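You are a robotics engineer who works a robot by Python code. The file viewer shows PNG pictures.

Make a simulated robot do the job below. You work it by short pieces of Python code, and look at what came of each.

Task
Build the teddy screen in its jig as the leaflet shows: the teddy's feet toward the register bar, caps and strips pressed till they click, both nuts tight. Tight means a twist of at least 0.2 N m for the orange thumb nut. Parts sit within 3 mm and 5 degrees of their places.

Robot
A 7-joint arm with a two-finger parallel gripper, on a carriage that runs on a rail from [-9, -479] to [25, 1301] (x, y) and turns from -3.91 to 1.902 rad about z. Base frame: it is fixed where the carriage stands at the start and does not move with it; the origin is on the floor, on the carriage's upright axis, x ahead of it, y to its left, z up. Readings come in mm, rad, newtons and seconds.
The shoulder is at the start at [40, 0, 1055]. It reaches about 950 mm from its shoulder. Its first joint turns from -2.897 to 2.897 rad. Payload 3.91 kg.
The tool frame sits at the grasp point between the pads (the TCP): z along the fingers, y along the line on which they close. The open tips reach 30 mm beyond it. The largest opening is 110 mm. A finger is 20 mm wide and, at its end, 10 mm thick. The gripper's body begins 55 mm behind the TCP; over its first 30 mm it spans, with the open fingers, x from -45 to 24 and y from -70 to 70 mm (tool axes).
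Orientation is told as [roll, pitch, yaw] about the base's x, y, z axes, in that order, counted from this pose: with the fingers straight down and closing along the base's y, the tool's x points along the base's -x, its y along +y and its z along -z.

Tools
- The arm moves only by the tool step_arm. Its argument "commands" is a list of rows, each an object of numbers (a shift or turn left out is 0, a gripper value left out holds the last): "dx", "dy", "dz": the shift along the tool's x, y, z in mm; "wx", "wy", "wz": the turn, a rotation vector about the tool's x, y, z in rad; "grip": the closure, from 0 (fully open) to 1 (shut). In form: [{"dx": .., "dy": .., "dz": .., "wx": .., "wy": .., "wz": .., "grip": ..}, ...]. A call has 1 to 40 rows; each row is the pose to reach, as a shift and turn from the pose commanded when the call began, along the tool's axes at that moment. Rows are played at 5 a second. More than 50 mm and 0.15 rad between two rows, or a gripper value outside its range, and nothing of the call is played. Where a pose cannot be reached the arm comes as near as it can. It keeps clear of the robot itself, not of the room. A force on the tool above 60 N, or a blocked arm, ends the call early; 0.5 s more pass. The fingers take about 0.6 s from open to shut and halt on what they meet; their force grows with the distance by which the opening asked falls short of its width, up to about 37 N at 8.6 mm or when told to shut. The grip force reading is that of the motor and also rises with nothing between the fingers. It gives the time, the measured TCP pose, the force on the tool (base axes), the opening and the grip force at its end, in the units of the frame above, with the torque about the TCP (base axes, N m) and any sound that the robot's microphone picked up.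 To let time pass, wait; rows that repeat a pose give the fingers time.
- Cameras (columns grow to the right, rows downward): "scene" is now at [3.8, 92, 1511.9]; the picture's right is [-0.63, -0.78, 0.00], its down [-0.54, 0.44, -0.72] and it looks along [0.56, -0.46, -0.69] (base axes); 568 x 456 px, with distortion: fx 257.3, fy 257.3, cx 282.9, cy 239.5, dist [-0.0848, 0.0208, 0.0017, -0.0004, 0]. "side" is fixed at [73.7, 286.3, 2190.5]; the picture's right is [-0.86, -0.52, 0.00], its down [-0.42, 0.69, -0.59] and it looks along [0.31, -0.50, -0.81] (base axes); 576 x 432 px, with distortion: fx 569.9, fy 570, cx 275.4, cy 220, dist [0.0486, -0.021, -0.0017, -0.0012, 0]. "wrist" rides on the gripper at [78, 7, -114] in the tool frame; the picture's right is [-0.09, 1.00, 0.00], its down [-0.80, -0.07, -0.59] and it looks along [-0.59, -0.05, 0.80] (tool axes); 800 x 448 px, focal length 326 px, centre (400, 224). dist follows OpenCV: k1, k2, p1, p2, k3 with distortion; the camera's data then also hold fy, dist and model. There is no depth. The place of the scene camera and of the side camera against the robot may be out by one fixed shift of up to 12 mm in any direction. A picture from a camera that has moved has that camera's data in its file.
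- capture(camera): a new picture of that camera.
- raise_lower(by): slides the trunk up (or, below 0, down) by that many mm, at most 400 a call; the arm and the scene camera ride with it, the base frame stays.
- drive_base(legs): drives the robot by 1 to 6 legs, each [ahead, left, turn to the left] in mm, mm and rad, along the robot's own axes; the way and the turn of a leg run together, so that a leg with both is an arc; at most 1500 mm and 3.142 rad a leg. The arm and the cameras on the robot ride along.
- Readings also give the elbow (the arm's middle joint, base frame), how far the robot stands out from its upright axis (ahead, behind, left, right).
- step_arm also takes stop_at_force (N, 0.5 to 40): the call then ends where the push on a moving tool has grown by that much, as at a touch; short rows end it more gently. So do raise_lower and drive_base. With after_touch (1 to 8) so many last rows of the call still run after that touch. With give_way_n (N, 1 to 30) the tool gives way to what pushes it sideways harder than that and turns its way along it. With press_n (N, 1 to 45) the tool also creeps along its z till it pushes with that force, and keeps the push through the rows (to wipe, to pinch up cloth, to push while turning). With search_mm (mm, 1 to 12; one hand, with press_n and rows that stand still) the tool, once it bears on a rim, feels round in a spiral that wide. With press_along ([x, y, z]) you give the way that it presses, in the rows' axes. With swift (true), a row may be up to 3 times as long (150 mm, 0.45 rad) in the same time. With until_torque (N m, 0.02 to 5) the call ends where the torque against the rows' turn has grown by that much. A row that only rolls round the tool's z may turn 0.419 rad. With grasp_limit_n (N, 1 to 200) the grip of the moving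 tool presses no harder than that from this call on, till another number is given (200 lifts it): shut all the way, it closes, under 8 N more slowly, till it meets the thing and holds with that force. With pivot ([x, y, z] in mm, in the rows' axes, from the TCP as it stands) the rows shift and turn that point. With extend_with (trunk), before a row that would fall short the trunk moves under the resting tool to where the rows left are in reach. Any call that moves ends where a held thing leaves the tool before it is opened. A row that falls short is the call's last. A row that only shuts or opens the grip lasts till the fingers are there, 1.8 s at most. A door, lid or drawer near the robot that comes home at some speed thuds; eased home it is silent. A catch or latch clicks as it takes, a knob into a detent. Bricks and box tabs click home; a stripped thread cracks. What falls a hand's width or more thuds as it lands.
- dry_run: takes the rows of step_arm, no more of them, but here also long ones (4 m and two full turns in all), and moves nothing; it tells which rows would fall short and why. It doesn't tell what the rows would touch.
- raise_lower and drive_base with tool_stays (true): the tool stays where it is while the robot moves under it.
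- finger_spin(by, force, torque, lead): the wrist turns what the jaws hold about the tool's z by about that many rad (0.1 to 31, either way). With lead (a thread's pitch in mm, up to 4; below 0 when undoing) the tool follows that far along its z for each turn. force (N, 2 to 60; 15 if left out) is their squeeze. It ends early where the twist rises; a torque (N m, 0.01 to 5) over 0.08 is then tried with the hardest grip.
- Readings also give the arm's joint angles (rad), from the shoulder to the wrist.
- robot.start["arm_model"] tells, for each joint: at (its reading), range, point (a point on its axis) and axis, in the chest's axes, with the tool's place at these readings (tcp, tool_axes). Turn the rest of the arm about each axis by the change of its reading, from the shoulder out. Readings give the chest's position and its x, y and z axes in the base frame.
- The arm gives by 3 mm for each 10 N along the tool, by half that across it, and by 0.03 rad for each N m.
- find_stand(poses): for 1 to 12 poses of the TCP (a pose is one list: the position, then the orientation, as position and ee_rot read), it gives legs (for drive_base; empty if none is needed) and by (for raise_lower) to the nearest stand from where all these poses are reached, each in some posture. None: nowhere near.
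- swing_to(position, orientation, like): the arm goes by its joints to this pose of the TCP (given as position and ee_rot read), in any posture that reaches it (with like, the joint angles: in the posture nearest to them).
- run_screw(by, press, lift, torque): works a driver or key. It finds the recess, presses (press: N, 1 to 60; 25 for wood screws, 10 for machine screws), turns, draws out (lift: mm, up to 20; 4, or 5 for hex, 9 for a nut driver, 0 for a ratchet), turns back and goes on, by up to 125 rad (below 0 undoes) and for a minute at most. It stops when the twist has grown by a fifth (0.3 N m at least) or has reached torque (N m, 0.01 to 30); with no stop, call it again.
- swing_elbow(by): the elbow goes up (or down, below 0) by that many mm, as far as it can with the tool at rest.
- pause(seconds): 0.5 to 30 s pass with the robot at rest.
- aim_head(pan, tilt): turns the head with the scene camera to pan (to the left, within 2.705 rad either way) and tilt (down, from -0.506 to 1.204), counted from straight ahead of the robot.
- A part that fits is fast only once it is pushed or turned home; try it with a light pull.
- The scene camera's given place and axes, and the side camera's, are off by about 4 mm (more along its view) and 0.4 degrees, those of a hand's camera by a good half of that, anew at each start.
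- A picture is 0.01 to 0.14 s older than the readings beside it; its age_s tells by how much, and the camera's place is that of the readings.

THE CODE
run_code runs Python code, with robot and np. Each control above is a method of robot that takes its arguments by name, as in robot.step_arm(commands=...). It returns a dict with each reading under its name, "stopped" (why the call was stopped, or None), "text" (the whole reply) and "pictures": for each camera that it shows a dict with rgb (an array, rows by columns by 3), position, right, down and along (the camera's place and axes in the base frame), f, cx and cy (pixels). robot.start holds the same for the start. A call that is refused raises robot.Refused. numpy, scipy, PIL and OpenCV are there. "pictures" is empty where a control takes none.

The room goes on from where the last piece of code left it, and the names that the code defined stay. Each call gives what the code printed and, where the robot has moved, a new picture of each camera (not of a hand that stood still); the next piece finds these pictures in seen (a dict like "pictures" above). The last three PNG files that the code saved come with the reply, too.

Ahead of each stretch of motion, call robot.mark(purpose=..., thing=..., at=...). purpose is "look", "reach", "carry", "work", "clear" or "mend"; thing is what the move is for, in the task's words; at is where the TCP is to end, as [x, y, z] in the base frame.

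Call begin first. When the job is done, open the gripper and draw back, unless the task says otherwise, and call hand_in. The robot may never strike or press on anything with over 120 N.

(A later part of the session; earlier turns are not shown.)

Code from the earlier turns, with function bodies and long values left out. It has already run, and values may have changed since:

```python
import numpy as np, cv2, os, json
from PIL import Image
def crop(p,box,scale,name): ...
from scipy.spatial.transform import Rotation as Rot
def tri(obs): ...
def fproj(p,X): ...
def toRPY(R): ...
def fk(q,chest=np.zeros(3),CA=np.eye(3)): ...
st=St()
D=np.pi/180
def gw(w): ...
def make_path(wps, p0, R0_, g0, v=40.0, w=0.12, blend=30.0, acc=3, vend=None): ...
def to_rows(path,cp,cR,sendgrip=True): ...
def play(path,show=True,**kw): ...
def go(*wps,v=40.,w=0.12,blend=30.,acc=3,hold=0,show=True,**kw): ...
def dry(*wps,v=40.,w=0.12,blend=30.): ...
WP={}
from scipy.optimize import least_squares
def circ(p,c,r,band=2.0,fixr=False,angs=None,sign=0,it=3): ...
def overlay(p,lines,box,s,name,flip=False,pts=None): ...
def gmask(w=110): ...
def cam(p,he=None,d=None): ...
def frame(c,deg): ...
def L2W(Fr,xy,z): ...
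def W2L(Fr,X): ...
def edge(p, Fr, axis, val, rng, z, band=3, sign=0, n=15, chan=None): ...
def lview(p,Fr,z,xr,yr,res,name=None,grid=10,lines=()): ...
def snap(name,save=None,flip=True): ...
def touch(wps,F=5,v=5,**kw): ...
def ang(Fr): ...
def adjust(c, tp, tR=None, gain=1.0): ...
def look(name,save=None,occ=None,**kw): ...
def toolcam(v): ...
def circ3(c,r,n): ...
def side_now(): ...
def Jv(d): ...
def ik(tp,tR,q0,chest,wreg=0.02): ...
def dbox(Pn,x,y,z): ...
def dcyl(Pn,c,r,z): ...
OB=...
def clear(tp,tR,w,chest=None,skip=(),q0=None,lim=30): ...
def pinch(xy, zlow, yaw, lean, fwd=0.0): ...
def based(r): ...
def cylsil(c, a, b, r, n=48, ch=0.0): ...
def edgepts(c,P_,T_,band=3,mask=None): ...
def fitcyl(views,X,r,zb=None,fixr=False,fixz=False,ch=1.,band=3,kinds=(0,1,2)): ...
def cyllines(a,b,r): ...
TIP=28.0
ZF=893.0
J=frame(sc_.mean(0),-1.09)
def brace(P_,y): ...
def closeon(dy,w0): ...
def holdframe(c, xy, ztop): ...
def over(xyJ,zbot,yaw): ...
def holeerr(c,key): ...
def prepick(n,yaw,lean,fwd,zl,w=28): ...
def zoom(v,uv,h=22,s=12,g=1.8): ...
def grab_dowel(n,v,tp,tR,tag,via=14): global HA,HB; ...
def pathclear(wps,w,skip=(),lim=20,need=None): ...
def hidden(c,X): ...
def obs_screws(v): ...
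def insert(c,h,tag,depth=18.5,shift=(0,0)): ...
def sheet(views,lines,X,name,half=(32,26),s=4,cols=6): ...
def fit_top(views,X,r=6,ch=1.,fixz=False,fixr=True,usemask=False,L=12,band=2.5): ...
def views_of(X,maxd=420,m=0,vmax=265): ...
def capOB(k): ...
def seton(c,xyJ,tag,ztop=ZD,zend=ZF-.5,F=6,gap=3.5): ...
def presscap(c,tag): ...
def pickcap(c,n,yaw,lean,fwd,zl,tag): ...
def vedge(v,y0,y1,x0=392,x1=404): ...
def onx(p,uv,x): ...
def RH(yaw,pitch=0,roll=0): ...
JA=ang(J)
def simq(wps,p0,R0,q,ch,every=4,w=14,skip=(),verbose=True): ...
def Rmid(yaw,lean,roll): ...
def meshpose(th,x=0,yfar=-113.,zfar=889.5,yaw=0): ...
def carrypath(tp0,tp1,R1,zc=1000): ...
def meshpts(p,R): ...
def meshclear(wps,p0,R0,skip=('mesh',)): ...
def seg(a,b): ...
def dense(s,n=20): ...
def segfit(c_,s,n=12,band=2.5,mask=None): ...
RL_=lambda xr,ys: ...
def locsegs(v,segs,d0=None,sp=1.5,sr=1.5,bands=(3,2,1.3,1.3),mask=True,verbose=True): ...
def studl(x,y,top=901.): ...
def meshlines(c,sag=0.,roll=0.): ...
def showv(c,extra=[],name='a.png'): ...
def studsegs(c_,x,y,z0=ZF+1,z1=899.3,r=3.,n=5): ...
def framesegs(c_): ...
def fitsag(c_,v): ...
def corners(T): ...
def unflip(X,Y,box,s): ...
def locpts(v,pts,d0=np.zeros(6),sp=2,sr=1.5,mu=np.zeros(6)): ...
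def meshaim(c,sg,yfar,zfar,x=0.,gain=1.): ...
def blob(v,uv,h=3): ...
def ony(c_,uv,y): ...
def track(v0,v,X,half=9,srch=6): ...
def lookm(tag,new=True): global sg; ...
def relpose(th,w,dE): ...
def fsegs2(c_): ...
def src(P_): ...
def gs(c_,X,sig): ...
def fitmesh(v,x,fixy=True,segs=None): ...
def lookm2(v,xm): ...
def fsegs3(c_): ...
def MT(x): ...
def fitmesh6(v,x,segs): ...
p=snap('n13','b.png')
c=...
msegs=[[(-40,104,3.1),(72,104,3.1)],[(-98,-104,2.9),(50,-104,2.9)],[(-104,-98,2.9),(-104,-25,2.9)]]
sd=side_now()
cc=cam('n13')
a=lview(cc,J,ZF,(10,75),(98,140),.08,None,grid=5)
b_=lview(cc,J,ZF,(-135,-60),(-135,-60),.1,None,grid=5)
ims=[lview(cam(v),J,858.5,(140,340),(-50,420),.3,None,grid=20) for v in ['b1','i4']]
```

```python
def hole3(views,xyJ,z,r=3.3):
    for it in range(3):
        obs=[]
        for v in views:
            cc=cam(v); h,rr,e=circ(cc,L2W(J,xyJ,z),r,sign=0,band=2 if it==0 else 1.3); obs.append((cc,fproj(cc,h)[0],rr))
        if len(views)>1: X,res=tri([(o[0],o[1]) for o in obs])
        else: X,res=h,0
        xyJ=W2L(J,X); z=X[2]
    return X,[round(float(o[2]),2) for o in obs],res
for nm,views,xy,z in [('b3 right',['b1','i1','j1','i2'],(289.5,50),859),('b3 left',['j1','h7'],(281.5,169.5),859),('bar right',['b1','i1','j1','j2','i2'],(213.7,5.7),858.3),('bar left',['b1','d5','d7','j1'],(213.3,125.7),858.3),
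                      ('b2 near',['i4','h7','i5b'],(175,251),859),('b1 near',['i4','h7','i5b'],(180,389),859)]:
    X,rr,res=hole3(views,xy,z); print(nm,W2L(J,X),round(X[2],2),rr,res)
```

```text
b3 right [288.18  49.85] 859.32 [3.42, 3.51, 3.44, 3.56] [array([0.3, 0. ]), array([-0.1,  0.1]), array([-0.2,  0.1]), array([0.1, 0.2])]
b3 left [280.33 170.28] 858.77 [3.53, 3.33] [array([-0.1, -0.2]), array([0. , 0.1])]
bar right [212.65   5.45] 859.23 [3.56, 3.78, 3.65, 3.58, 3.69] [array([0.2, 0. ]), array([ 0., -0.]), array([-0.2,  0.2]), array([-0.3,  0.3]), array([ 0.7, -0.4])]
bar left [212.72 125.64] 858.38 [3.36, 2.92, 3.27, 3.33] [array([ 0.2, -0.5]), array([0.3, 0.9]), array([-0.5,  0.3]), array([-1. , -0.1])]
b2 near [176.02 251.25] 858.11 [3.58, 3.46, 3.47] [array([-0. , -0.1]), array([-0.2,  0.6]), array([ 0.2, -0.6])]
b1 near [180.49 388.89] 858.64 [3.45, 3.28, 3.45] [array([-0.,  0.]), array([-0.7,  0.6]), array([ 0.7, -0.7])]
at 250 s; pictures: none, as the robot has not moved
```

```python
ZS=859.1
SP={}
for nm,xy0 in [('b2',((174.5,250.6),(294.5,251))),('b1',((179.6,388.2),(299.6,388.6)))]:
    hs=[np.mean([W2L(J,circ(cam(v),L2W(J,q,ZS),3.45,fixr=True)[0]) for v in ['i4','h7','i5b']],0) for q in xy0]; print(nm,hs)
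    SP[nm]=((hs[0]+hs[1])/2,np.arctan2(*(hs[1]-hs[0])[::-1])/D)
SP['b3']=(np.array([284.2,110.]),94.05); SP['bar']=(np.array([212.5,65.4]),90.2); print(SP)
def stripOB(nm):
    c_,a_=SP[nm]; Rq=np.array([[np.cos(a_*D),np.sin(a_*D)],[-np.sin(a_*D),np.cos(a_*D)]])
    OB[nm]=lambda P_:dbox(np.c_[(P_[:,:2]-c_)@Rq.T,P_[:,2]],(-92,92),(-14,14),(850,ZS))
for nm in SP: stripOB(nm)
OB['barlegs']=lambda P_:np.minimum(dbox(P_,(174,199),(-27,-10),(850,ZS)),dbox(P_,(174,199),(141,158),(850,ZS)))
ch=np.array(st.r['chest position'])
for lean in (18,22,26):
    tp,tR=pinch(L2W(J,SP['b2'][0],0),853.6,JA+SP['b2'][1],lean,5); print(lean,tp,clear(tp,tR,40,ch,skip=('b2',)),clear(tp+[0,0,34]-tR[:,2]*8,tR,40,ch,skip=('b2',)))
tp,tR=pinch(L2W(J,SP['b2'][0],0),853.6,JA+SP['b2'][1],24,5); pre=tp+[0,0,30]-tR[:,2]*10
for k,W in {'A':[(st.cp+[0,6,32],None),(np.array([580,-290,1000.]),Rmid(-35,58,55),gw(40)),(np.array([670,-245,975.]),Rmid(2,56,18)),(pre,tR)],
            'B':[(st.cp+[0,6,32],None),(np.array([570,-300,1000.]),Rmid(-40,55,55),gw(40)),(np.array([660,-250,980.]),Rmid(0,50,18)),(pre,tR)]}.items():
    print(k); r=dry(*W,(tp,tR),(tp+[0,0,80],tR),(L2W(J,(0,-120),930),tR)); simq(W,st.cp,st.cR,np.array(st.r['joint angles']),ch,every=3,w=40)
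```

```text
b2 [array([174.43, 250.12]), array([294.77, 250.46])]
b1 [array([179.79, 387.87]), array([300.29, 387.89])]
{'b2': (array([234.6 , 250.29]), np.float64(0.16078912250964422)), 'b1': (array([240.04, 387.88]), np.float64(0.008991197728442575)), 'b3': (array([284.2, 110. ]), 94.05), 'bar': (array([212.5,  65.4]), 90.2)}
18 [ 735.82 -232.69  883.32] ([(1, 'fing', 'bench'), (5, 'fore', 'shelf'), (8, 'wrist', 'shelf'), (25, 'fing', 'b3')], 'q[-0.03, 0.78, -0.0, 1.23, -0.02, 0.82, 0.06] e0.0 reach648') ([(-13, 'fore', 'shelf'), (-10, 'wrist', 'shelf'), (4, 'fore', 'leaflet'), (7, 'wrist', 'leaflet')], 'q[-0.03, 0.74, -0.0, 1.19, -0.02, 0.9, 0.05] e0.0 reach655')
22 [ 733.74 -232.66  883.31] ([(1, 'fing', 'bench'), (15, 'fore', 'shelf'), (18, 'wrist', 'shelf'), (25, 'fing', 'b3')], 'q[-0.03, 0.74, -0.0, 1.32, -0.02, 0.7, 0.06] e0.0 reach632') ([(-3, 'fore', 'shelf'), (0, 'wrist', 'shelf'), (14, 'fore', 'leaflet'), (17, 'wrist', 'leaflet')], 'q[-0.03, 0.69, -0.0, 1.28, -0.02, 0.78, 0.06] e0.0 reach638')
26 [ 731.67 -232.62  883.15] ([(1, 'fing', 'bench'), (26, 'fing', 'b3'), (27, 'fore', 'shelf')], 'q[-0.04, 0.71, -0.01, 1.4, -0.03, 0.58, 0.07] e0.0 reach616') ([(11, 'fore', 'shelf'), (12, 'wrist', 'shelf'), (27, 'fore', 'leaflet')], 'q[-0.04, 0.66, -0.0, 1.37, -0.03, 0.66, 0.07] e0.0 reach621')
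A
40 every row is in reach
0 [ 501. -347.  945.] [ 0.4   0.41  0.59  1.91  2.14 -1.3   0.71] 0.0 elb [ 212. -301. 1290.]
3 [ 514. -334.  970.] [ 0.36  0.37  0.6   1.92  2.05 -1.28  0.54] 0.0 elb [ 200. -289. 1298.]
6 [ 533. -322.  979.] [ 0.33  0.34  0.6   1.98  1.88 -1.19  0.36] 0.0 elb [ 191. -281. 1303.]
9 [ 552. -309.  987.] [ 0.34  0.3   0.61  2.04  1.72 -1.05  0.17] 0.0 elb [ 177. -277. 1309.]
12 [ 571. -297.  994.] [ 0.37  0.26  0.61  2.09  1.56 -0.86 -0.02] 0.0 elb [ 163. -276. 1314.]
15 [ 594. -283.  995.] [ 0.41  0.25  0.61  2.1   1.36 -0.68 -0.19] 0.0 elb [ 161. -281. 1314.]
18 [ 622. -269.  988.] [ 0.44  0.3   0.6   2.08  1.13 -0.53 -0.33] 0.0 elb [ 174. -292. 1309.]
21 [ 650. -255.  980.] [ 0.48  0.36  0.6   2.01  0.92 -0.35 -0.5 ] 0.0 elb [ 191. -306. 1299.]
24 [ 679. -244.  966.] [ 0.48  0.45  0.6   1.86  1.51 -0.18 -1.41] 0.0 elb [ 218. -320. 1283.]
27 [ 712. -236.  937.] [ 0.48  0.67  0.75  1.54  2.33 -0.6  -2.46] 0.0 elb [ 278. -347. 1234.]
30 [ 729. -233.  922.] [ 0.41  0.79  0.76  1.33  2.39 -0.85 -2.64] 0.0 elb [ 313. -342. 1202.]
 margin [2.34 1.27 1.81 0.46 0.48 0.69 0.36] [(4, ('fore', 'shelf')), (7, ('wrist', 'shelf')), (9, ('fing', 'frame')), (22, ('fore', 'leaflet'))]
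B
40 every row is in reach
0 [ 501. -347.  945.] [ 0.4   0.41  0.59  1.91  2.14 -1.3   0.7 ] 0.0 elb [ 212. -301. 1290.]
3 [ 513. -336.  971.] [ 0.36  0.37  0.6   1.92  2.06 -1.28  0.52] 0.0 elb [ 199. -289. 1298.]
6 [ 531. -325.  980.] [ 0.35  0.33  0.61  1.98  1.91 -1.18  0.31] 0.0 elb [ 188. -282. 1304.]
9 [ 548. -314.  989.] [ 0.36  0.28  0.61  2.04  1.77 -1.03  0.09] 0.0 elb [ 172. -278. 1310.]
12 [ 566. -303.  995.] [ 0.39  0.24  0.61  2.08  1.64 -0.84 -0.13] 0.0 elb [ 158. -277. 1316.]
15 [ 590. -289.  995.] [ 0.42  0.25  0.61  2.08  1.5  -0.66 -0.35] 0.0 elb [ 157. -281. 1316.]
18 [ 617. -274.  990.] [ 0.46  0.28  0.61  2.05  1.37 -0.48 -0.58] 0.0 elb [ 168. -291. 1311.]
21 [ 643. -260.  983.] [ 0.48  0.34  0.6   1.97  1.39 -0.29 -0.97] 0.0 elb [ 184. -304. 1303.]
24 [ 676. -246.  966.] [ 0.54  0.48  0.7   1.79  2.11 -0.33 -2.04] 0.0 elb [ 223. -333. 1278.]
27 [ 717. -235.  932.] [ 0.45  0.72  0.75  1.45  2.37 -0.73 -2.55] 0.0 elb [ 293. -345. 1221.]
29 [ 729. -233.  922.] [ 0.41  0.79  0.75  1.33  2.39 -0.84 -2.64] 0.0 elb [ 313. -342. 1202.]
 margin [2.33 1.27 1.81 0.48 0.47 0.69 0.36] [(4, ('fore', 'shelf')), (7, ('wrist', 'shelf')), (9, ('fing', 'frame')), (22, ('fore', 'leaflet'))]
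at 250 s; pictures: scene, wrist, side
```

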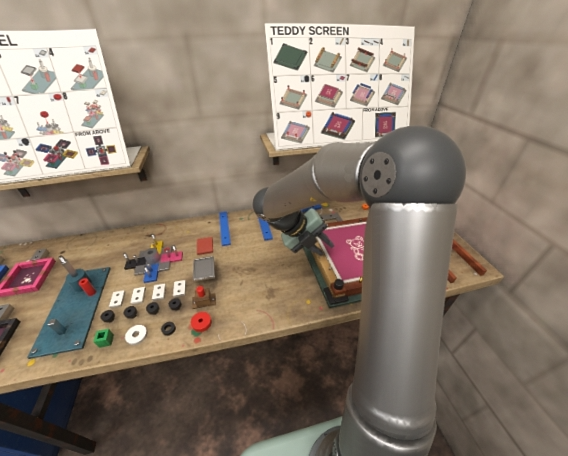

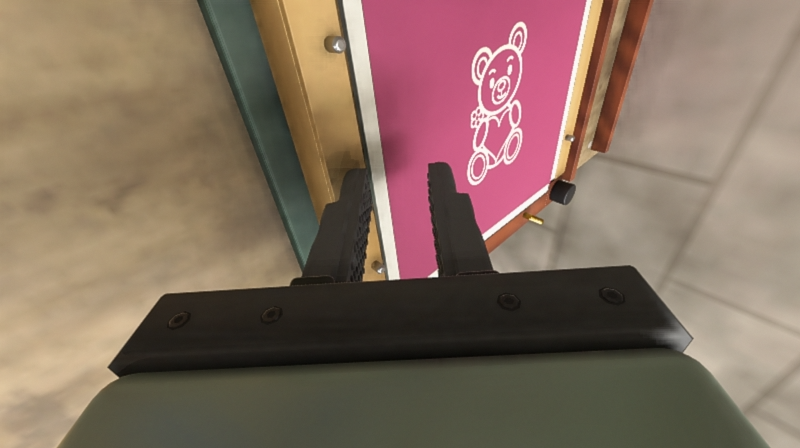

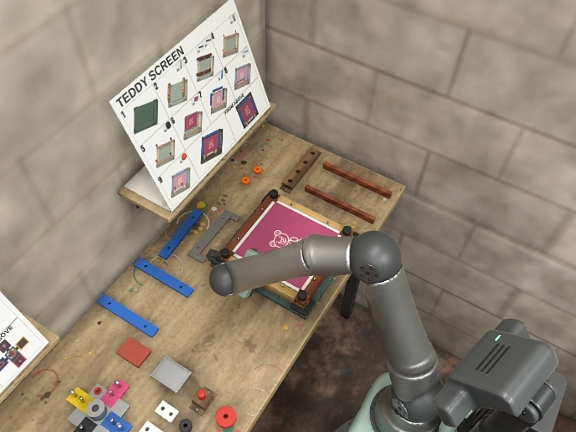

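```python
def simswing(q0,q1,ch,w=40,n=12):
    worst={}
    for s in np.linspace(0,1,n):
        q=q0+(q1-q0)*s; t,R,pp,_=fk(q,ch); res,info=clear(t,R,w,None,lim=40)
        fo=np.array([pp[5]+(pp[4]-pp[5])*u for u in np.linspace(0,1,8)]); fl=np.c_[W2L(J,fo),fo[:,2]]
        res=res+[(round(float(OB[o](fl).min()-41)),'fore',o) for o in ('shelf','leaflet')]
        for d,k,o in res: worst[(k,o)]=min(worst.get((k,o),999),d)
        print(round(s,2),W2L(J,t).round(),t[2].round(),(R[:,2]).round(2))
    print(sorted((d,k) for k,d in worst.items())[:6])
tp,tR=pinch(L2W(J,SP['b2'][0],0),853.6,JA+SP['b2'][1],31,2); pre=tp+[0,0,28]-tR[:,2]*14
lift=st.cp+[0,8,50]
q0,e=ik(lift,st.cR,np.array(st.r['joint angles']),ch)
for via in (pre,pre+[-40,0,30]):
    q1,e=ik(via,tR,[0,.65,0,1.4,0,.5,0.05],ch); print(q0.round(2),q1.round(2))
    simswing(q0,q1,ch)
```

```text
[ 0.39  0.36  0.6   1.86  2.2  -1.34  0.63] [-0.04  0.62 -0.01  1.47 -0.05  0.52  0.08]
0.0 [ -3. 137.] 982.0 [-0.02 -0.67 -0.74]
0.09 [ 59. 127.] 992.0 [ 0.22 -0.7  -0.68]
0.18 [116. 128.] 1007.0 [ 0.44 -0.67 -0.59]
0.27 [166. 141.] 1022.0 [ 0.63 -0.59 -0.5 ]
0.36 [206. 164.] 1034.0 [ 0.78 -0.47 -0.42]
0.45 [236. 193.] 1040.0 [ 0.87 -0.31 -0.38]
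0.55 [254. 224.] 1035.0 [ 0.91 -0.15 -0.38]
0.64 [262. 252.] 1021.0 [ 0.9  -0.01 -0.43]
0.73 [260. 271.] 999.0 [ 0.85  0.1  -0.52]
0.82 [251. 279.] 972.0 [ 0.76  0.13 -0.64]
0.91 [236. 272.] 945.0 [ 0.64  0.1  -0.76]
1.0 [220. 250.] 923.0 [ 0.51 -0.01 -0.86]
[(-12, ('body', 'shelf')), (0, ('body', 'leaflet')), (10, ('wrist', 'shelf')), (14, ('body', 'brk2')), (16, ('fing', 'brk2')), (22, ('fing', 'shelf'))]
[ 0.39  0.36  0.6   1.86  2.2  -1.34  0.63] [-0.04  0.49 -0.01  1.6  -0.05  0.52  0.09]
0.0 [ -3. 137.] 982.0 [-0.02 -0.67 -0.74]
0.09 [ 55. 127.] 994.0 [ 0.23 -0.7  -0.68]
0.18 [108. 130.] 1011.0 [ 0.45 -0.68 -0.58]
0.27 [154. 144.] 1029.0 [ 0.64 -0.6  -0.49]
0.36 [191. 168.] 1044.0 [ 0.78 -0.47 -0.41]
0.45 [217. 198.] 1051.0 [ 0.88 -0.31 -0.37]
0.55 [231. 229.] 1049.0 [ 0.91 -0.15 -0.38]
0.64 [235. 256.] 1038.0 [ 0.9  -0.   -0.43]
0.73 [229. 275.] 1019.0 [ 0.85  0.1  -0.52]
0.82 [217. 281.] 995.0 [ 0.75  0.13 -0.64]
0.91 [199. 272.] 971.0 [ 0.64  0.1  -0.76]
1.0 [180. 249.] 953.0 [ 0.51 -0.01 -0.86]
[(-10, ('body', 'shelf')), (0, ('body', 'leaflet')), (10, ('fing', 'shelf')), (19, ('body', 'brk2')), (19, ('wrist', 'shelf')), (21, ('fing', 'brk2'))]
at 250 s; pictures: none, as the robot has not moved
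```

```python
def probe(W):
    out=[]
    for s in (1,-1):
        Rl=W[-1][1]
        path=make_path(W,st.cp,st.cR,st.grip); path=[path[i] for i in np.linspace(0,len(path)-1,min(33,len(path))).round().astype(int)]
        path+=[(path[-1][0],Rl@Rot.from_rotvec([0,0,s*a_]).as_matrix(),path[-1][2]) for a_ in np.arange(1,8)*.35]
        out.append(robot.dry_run(commands=to_rows(path,st.cp,st.cR))['text'][:110])
    print(out)
CW={}
for yw,ln in [(10,60),(16,62),(22,62),(16,68)]:
    W=[(st.cp+[0,6,32],None),(np.array([570,-290,1000.]),Rmid(-30,62,50),gw(40)),(np.array([650,-240,985.]),Rmid(yw,ln,20)),(pre+[-25,0,22],Rmid(yw*.5,44,5)),(pre,tR)]
    CW[(yw,ln)]=W; print(yw,ln); probe(W); print(simq(W,st.cp,st.cR,np.array(st.r['joint angles']),ch,w=40,verbose=False).round(2))
```

```text
10 60
['every row is in reach', 'every row is in reach']
 margin [2.24 1.44 1.89 0.37 0.7  0.69 2.3 ] [(9, ('fing', 'frame'))]
[ 0.09  0.62  0.18  1.47 -0.26  0.53  0.24]
16 62
['every row is in reach', 'every row is in reach']
 margin [2.15 1.39 1.82 0.36 0.7  0.69 2.3 ] [(9, ('fing', 'frame'))]
[ 0.29  0.67  0.49  1.47 -0.6   0.59  0.47]
22 62
['every row is in reach', 'every row is in reach']
 margin [2.07 1.29 1.73 0.35 0.7  0.69 2.18] [(9, ('fing', 'frame'))]
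[ 0.48  0.77  0.83  1.47 -0.94  0.7   0.67]
16 68
['every row is in reach', 'every row is in reach']
 margin [2.19 1.4  1.89 0.35 0.7  0.69 2.3 ] [(9, ('fing', 'frame'))]
[ 0.26  0.66  0.44  1.47 -0.54  0.57  0.43]
at 250 s; pictures: scene, wrist, side
```

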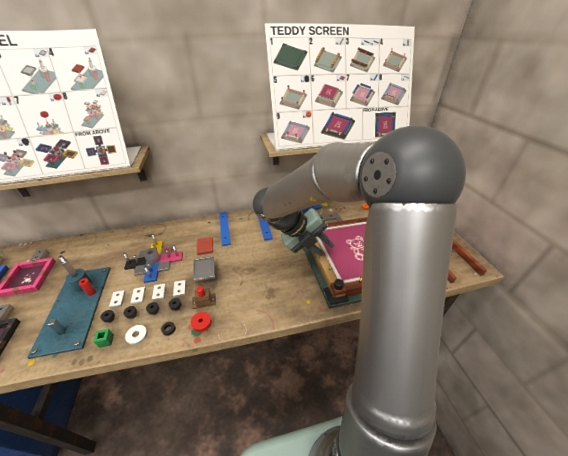

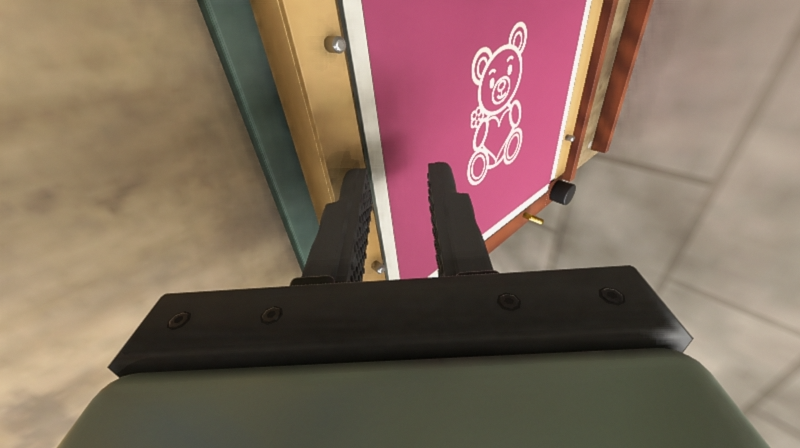

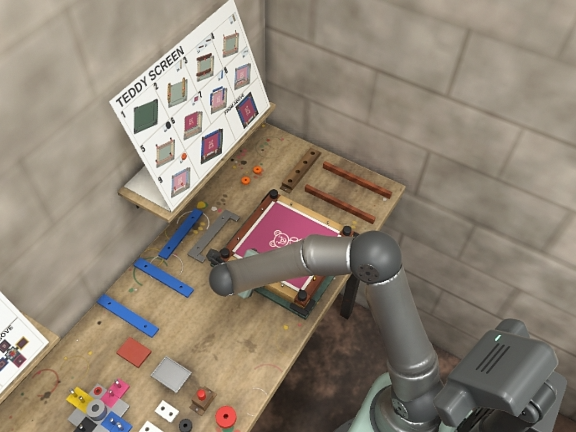

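```python
W=CW[(10,60)]
pathclear(W,None)
robot.mark(purpose='reach',thing='blue strip',at=tp.round(1).tolist())
go(*W,w=.135)
c=look('p1','a.png',occ=[])
def stripfit(c_,nm,z=ZS,show='b.png'):
    c0,a0=SP[nm]; Fr=frame(L2W(J,c0,0)[:2],JA+a0)
    hs=[circ(c_,L2W(Fr,(s*60,0),z),3.45,sign=1,band=2.2) for s in(-1,1)]
    print('holes',[(W2L(Fr,h_[0]).round(2).tolist(),round(h_[1],2),round(h_[2],2)) for h_ in hs])
    print('edges',edge(c_,Fr,1,14,(-85,-10),z,band=2.5),edge(c_,Fr,1,-14,(-85,-10),z,band=2.5))
    if show: lview(c_,Fr,z,(-100,100),(-30,30),.16,show,grid=10)
    return Fr,hs
Fr,hs=stripfit(c,'b2')
```

```text
clear: [(13, ('fing', 'frame'))] q[0.09, 0.62, 0.18, 1.47, -0.26, 0.53, 0.24] e0.0 reach600
t 255.8 p [727.5, -230.9, 925.2] rpy [-0.003, -0.539, -0.009] F [0.1, 0.0, 0.0] T [0.05, 0.02, 0.04] w 40.4 ff 0.0 stop None
    joints allow a turn about the tool's z of : [3.665, -3.665]
   meas-cmd [2.6  1.61 2.45] [-0.0025, 0.0021, 0.0057] q [-0.19, 0.637, -0.23, 1.447, 0.211, 0.539, -0.103] elbow [285.1, -213.6, 1240.3] chest [-3.2, -250.8, 954.6]
  snap p1 [ 727.71 -231.82  925.  ] [ -0.19 -30.84  -0.52] -cmd [2.81 0.69 2.25] [-2.8  2.8  5.4]
  loc p1 0 [ 727.71 -231.82  925.  ] [ -0.19 -30.84  -0.52] d None -cmd [2.81 0.69 2.25]
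holes [([-60.23, -0.55], np.float64(3.86), np.float64(0.06)), ([59.58, -0.83], np.float64(3.56), np.float64(0.1))]
edges (np.float64(13.34), np.float64(-0.39), 0.04) (np.float64(-14.14), np.float64(-1.24), 0.29)
at 256 s; pictures: scene, wrist, side, a.png, b.png
```

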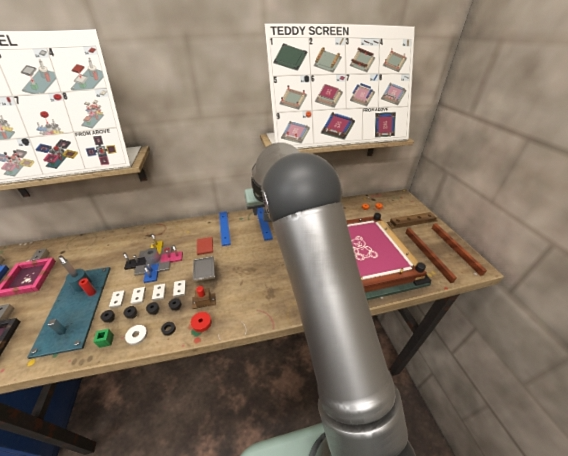

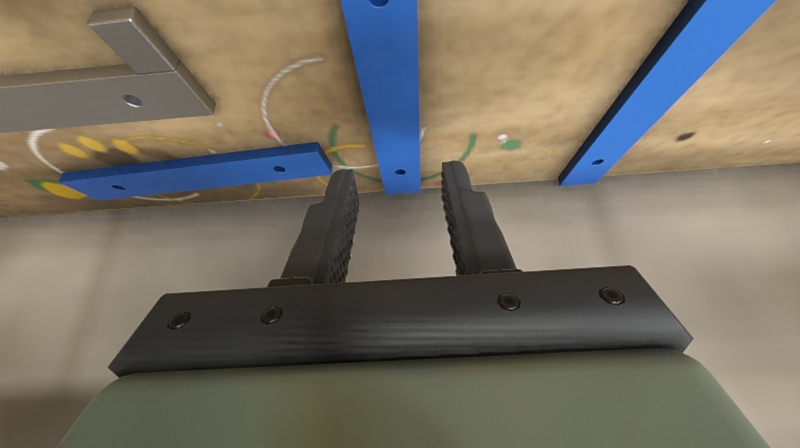

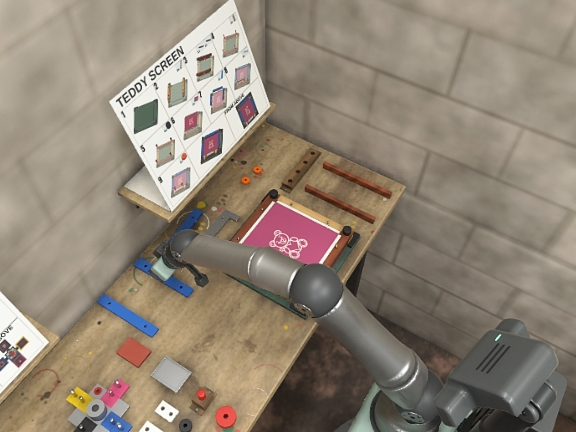

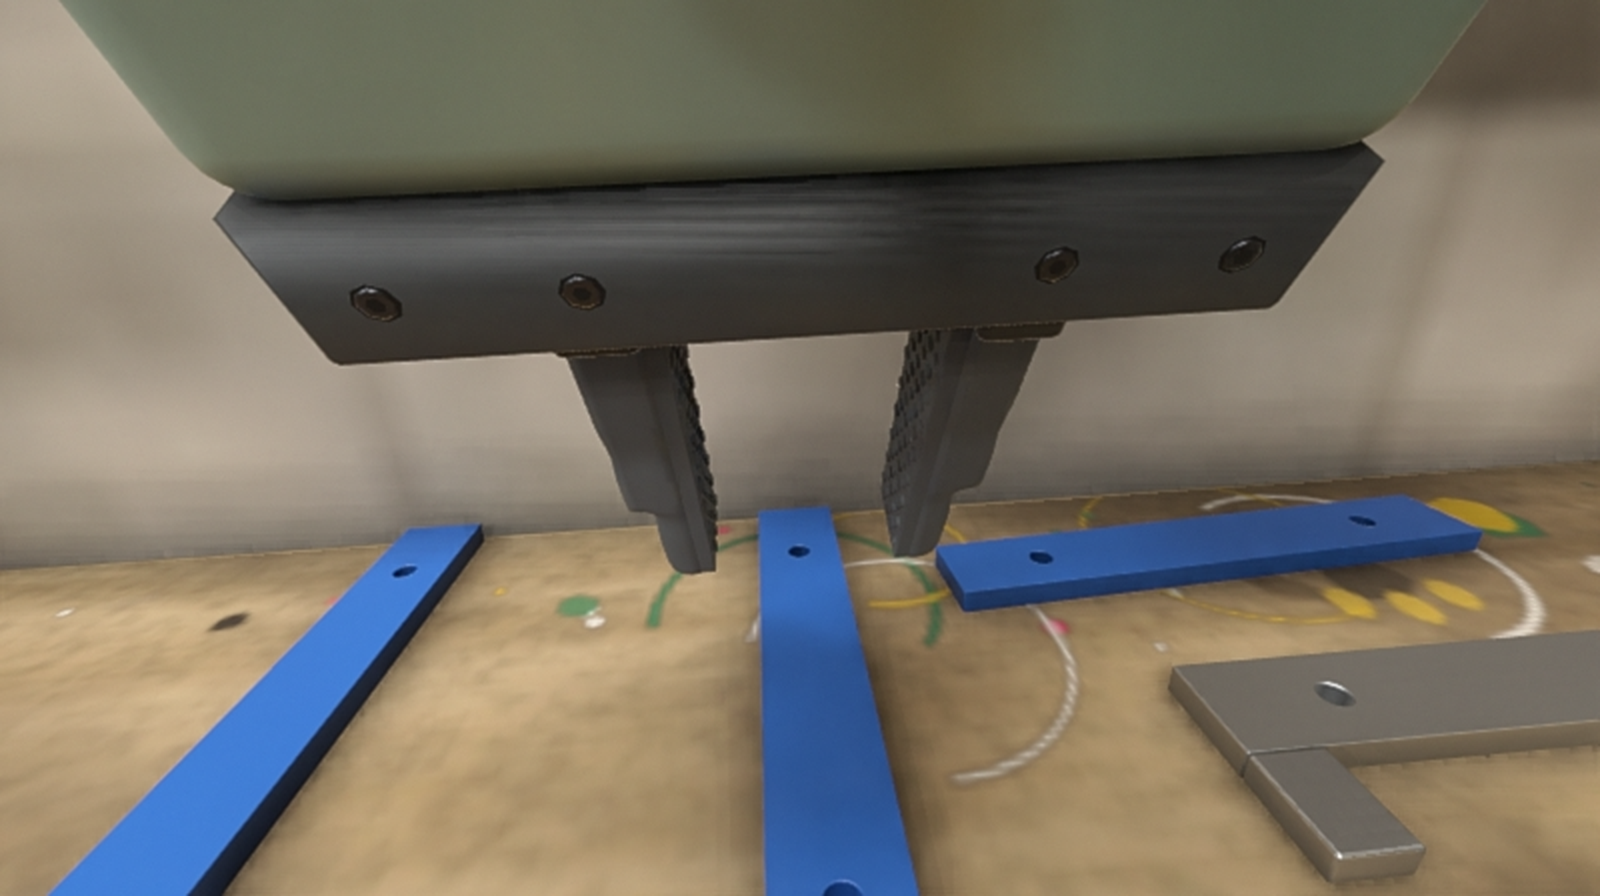

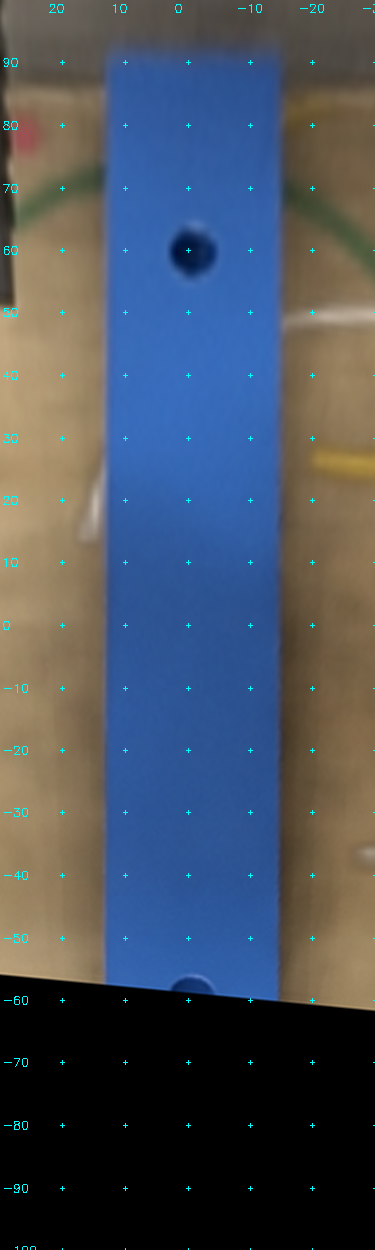

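```python
def striprefine(nm,hs):
    a_=W2L(J,hs[0][0]); b_=W2L(J,hs[1][0]); ang_=np.arctan2(*(b_-a_)[::-1])/D; SP[nm]=((a_+b_)/2,ang_); print(SP[nm])
striprefine('b2',hs)
tp,tR=pinch(L2W(J,SP['b2'][0],0),854.0,JA+SP['b2'][1],31,2)
cp,cR=adjust(c,tp,tR)
r=touch([(st.cp+(cp-st.cp)*[.8,1,.4],cR),(cp,cR)],F=5,v=8)
c=look('p2','a.png',occ=[])
Fr,hs=stripfit(c,'b2')
print('low',W2L(Fr,c['t']+c['R']@[10,0,TIP]),(c['t']+c['R']@[10,0,TIP])[2],toRPY(c['R'])/D,ang(Fr))
```

```text
(array([234.28, 249.6 ]), np.float64(0.02468723112964018))
t 257.9 p [731.0, -234.7, 881.3] rpy [0.008, -0.541, -0.025] F [0.2, -0.4, -0.5] T [0.0, 0.0, -0.03] w 40.4 ff 0.1 stop None
    joints allow a turn about the tool's z of : [3.665, -3.84]
  snap p2 [ 731.2  -234.73  880.74] [  0.45 -31.    -1.45] -cmd [ 2.23 -0.75 -0.16] [4.  2.6 2.8]
  loc p2 0 [ 731.2  -234.73  880.74] [  0.45 -31.    -1.45] d None -cmd [ 2.23 -0.75 -0.16]
holes [([-60.62, 0.01], np.float64(3.7), np.float64(0.04)), ([58.39, -0.21], np.float64(3.53), np.float64(0.11))]
edges (np.float64(13.78), np.float64(0.09), 0.03) (np.float64(-13.83), np.float64(-0.11), 0.03)
low [-2.54 -1.27] 851.5924858306869 [  0.45 -31.    -1.45] -1.06531276887036
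at 258 s; pictures: scene, wrist, side, a.png, b.png
```

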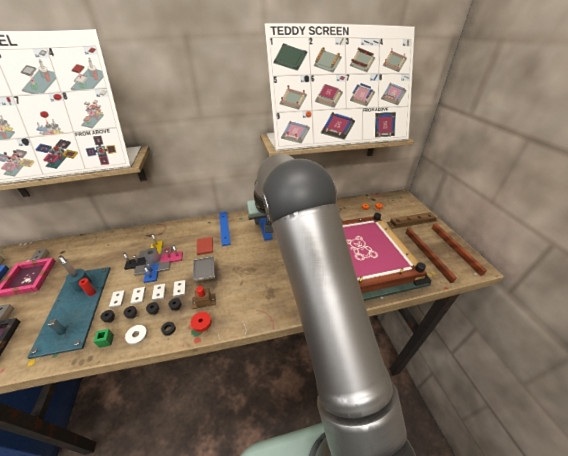

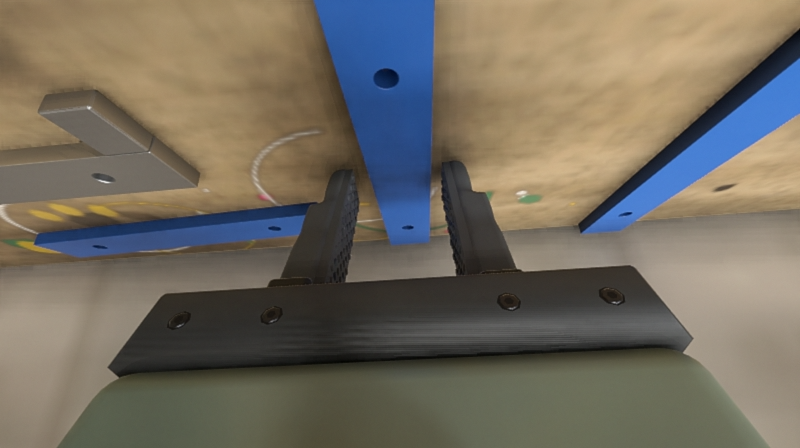

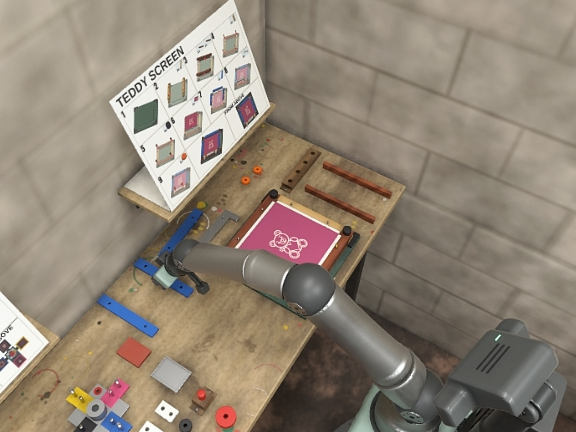

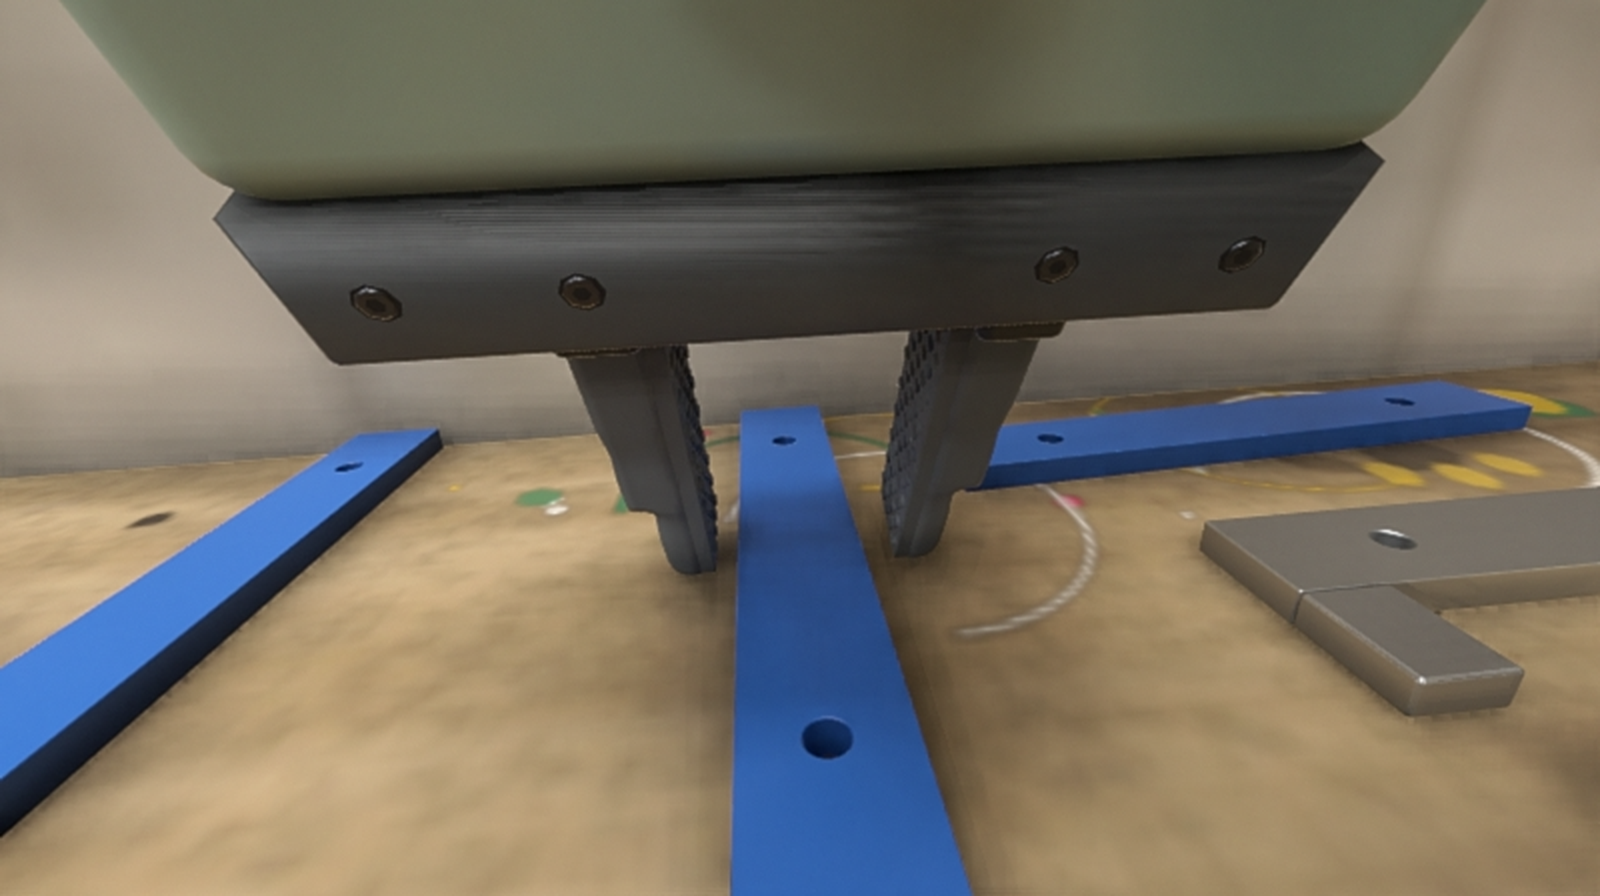

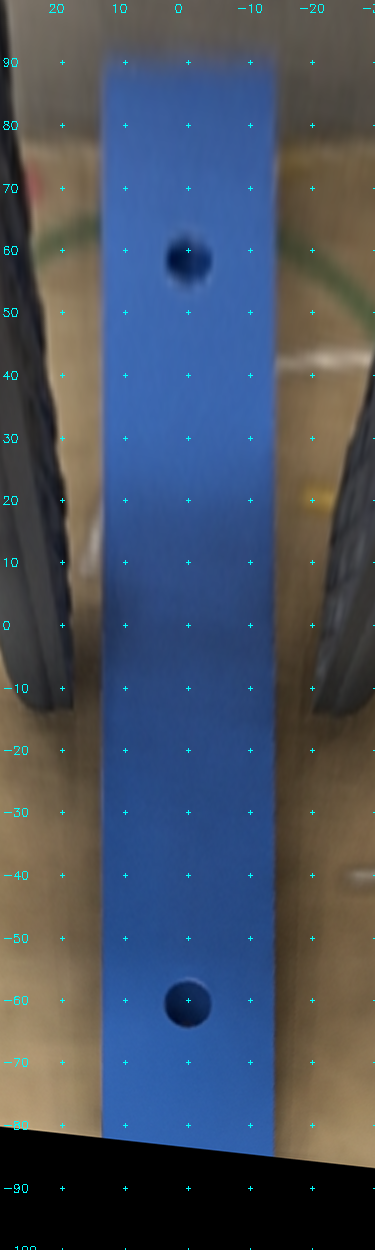

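```python
def closeat(d,w0):
    cp=st.cp+d
    return play([(cp,st.cR,st.grip),(cp,st.cR,gw(w0+5)),(cp,st.cR,gw(w0+1)),(cp,st.cR,gw(w0-3)),(cp,st.cR,1.0),(cp,st.cR,1.0)])
closeat(Jv((0,1.2,0))+[0,0,1.4],28)
p=snap('p3','a.png'); p['occ']=[]
def fitstrip(v,R,t,free=(1,1,1,0,1,1),HW=13.9,holes=(-60,60),rh=3.55,verbose=True):
    # strip pose in the tool frame: origin mid of top face, x along it
    tc=toolcam(v); R=R.copy(); t=t.copy(); m=gmask(WP[v]['w']-5)
    an=np.linspace(0,2*np.pi,20,endpoint=False)
    P0=[np.c_[np.linspace(-80,-16,14),np.full(14,s*HW),np.full(14,-.15)] for s in(1,-1)]+[np.c_[np.linspace(40,88,8),np.full(8,s*HW),np.full(8,-.15)] for s in(1,-1)]
    T0=[np.tile([1.,0,0],(len(q),1)) for q in P0]
    for hx in holes: P0.append(np.c_[hx+rh*np.cos(an),rh*np.sin(an),np.full(20,-.1)]); T0.append(np.c_[-np.sin(an),np.cos(an),0*an])
    P0=np.vstack(P0); T0=np.vstack(T0); fr=np.array(free,bool)
    for band in (3.5,2,1.3):
        e,nr,w=edgepts(tc,P0@R.T+t,T0@R.T,band,None)
        def pose(y): return R@Rot.from_rotvec(y[3:]*.01).as_matrix(),t+R@y[:3]
        def f(y):
            R_,t_=pose(y); return np.r_[((fproj(tc,P0@R_.T+t_)-e)*nr).sum(1)*w,y*np.where(fr,.02,30)]
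        s_=least_squares(f,np.zeros(6),loss='soft_l1',f_scale=.25); R,t=pose(s_.x)
    if verbose: print('strip in tool',t,'x axis',R[:,0].round(4).tolist(),'res',np.median(np.abs(s_.fun[:-6][w>0])).round(2),'low corner above bottom',round(float((R.T@([10,0,TIP]-t))[2]+7),2))
    return R,t
def striplines(R,t,c_=None):
    L=[dense(np.array([[-92,s*14,0],[92,s*14,0.]])) for s in(1,-1)]+[np.array(circ3(np.array([s*60.,0,0]),3.5,np.array([0,0,1.]))) for s in(1,-1)]
    L=[q@R.T+t for q in L]
    return L if c_ is None else [q@c_['R'].T+c_['t'] for q in L]
c=cam('p3'); Rw=np.c_[L2W(Fr,(1,0),0)-L2W(Fr,(0,0),0),L2W(Fr,(0,1),0)-L2W(Fr,(0,0),0),[0,0,1.]]
SR,St=fitstrip('p3',c['R'].T@Rw,c['R'].T@(L2W(Fr,(-.6,0),ZS-.6)-c['t'])*[1,0,1])
print('world axes',(c['R']@SR).round(4).tolist())
overlay(toolcam('p3'),striplines(SR,St),(290,0,500,260),4,'b.png',flip=True);
```

```text
t 259.4 p [731.4, -232.6, 883.6] rpy [0.006, -0.541, -0.024] F [0.4, -0.2, -0.4] T [-0.06, -0.01, -0.01] w 26.8 ff 36.9 stop None
    mean force : [0.05, -0.3, 0.35]
    joints allow a turn about the tool's z of : [3.665, -3.84]
   meas-cmd [2.41 0.19 1.3 ] [0.0024, 0.0027, 0.0031] q [-0.168, 0.693, -0.202, 1.471, 0.23, 0.454, -0.113] elbow [303.9, -212.9, 1221.7] chest [-3.2, -250.8, 954.6]
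  snap p3 [ 731.54 -233.12  882.68] [  0.4  -31.03  -1.38] -cmd [ 2.54 -0.34  0.38] [3.2 2.1 3.6]
strip in tool [ 5.5  -0.13 24.68] x axis [-0.8567, 0.0013, 0.5157] res 0.18 low corner above bottom 1.84
world axes [[0.9998, 0.0192, 0.0002], [-0.0192, 0.9998, -0.0], [-0.0002, -0.0, 1.0]]
at 259 s; pictures: scene, wrist, side, a.png, b.png
```

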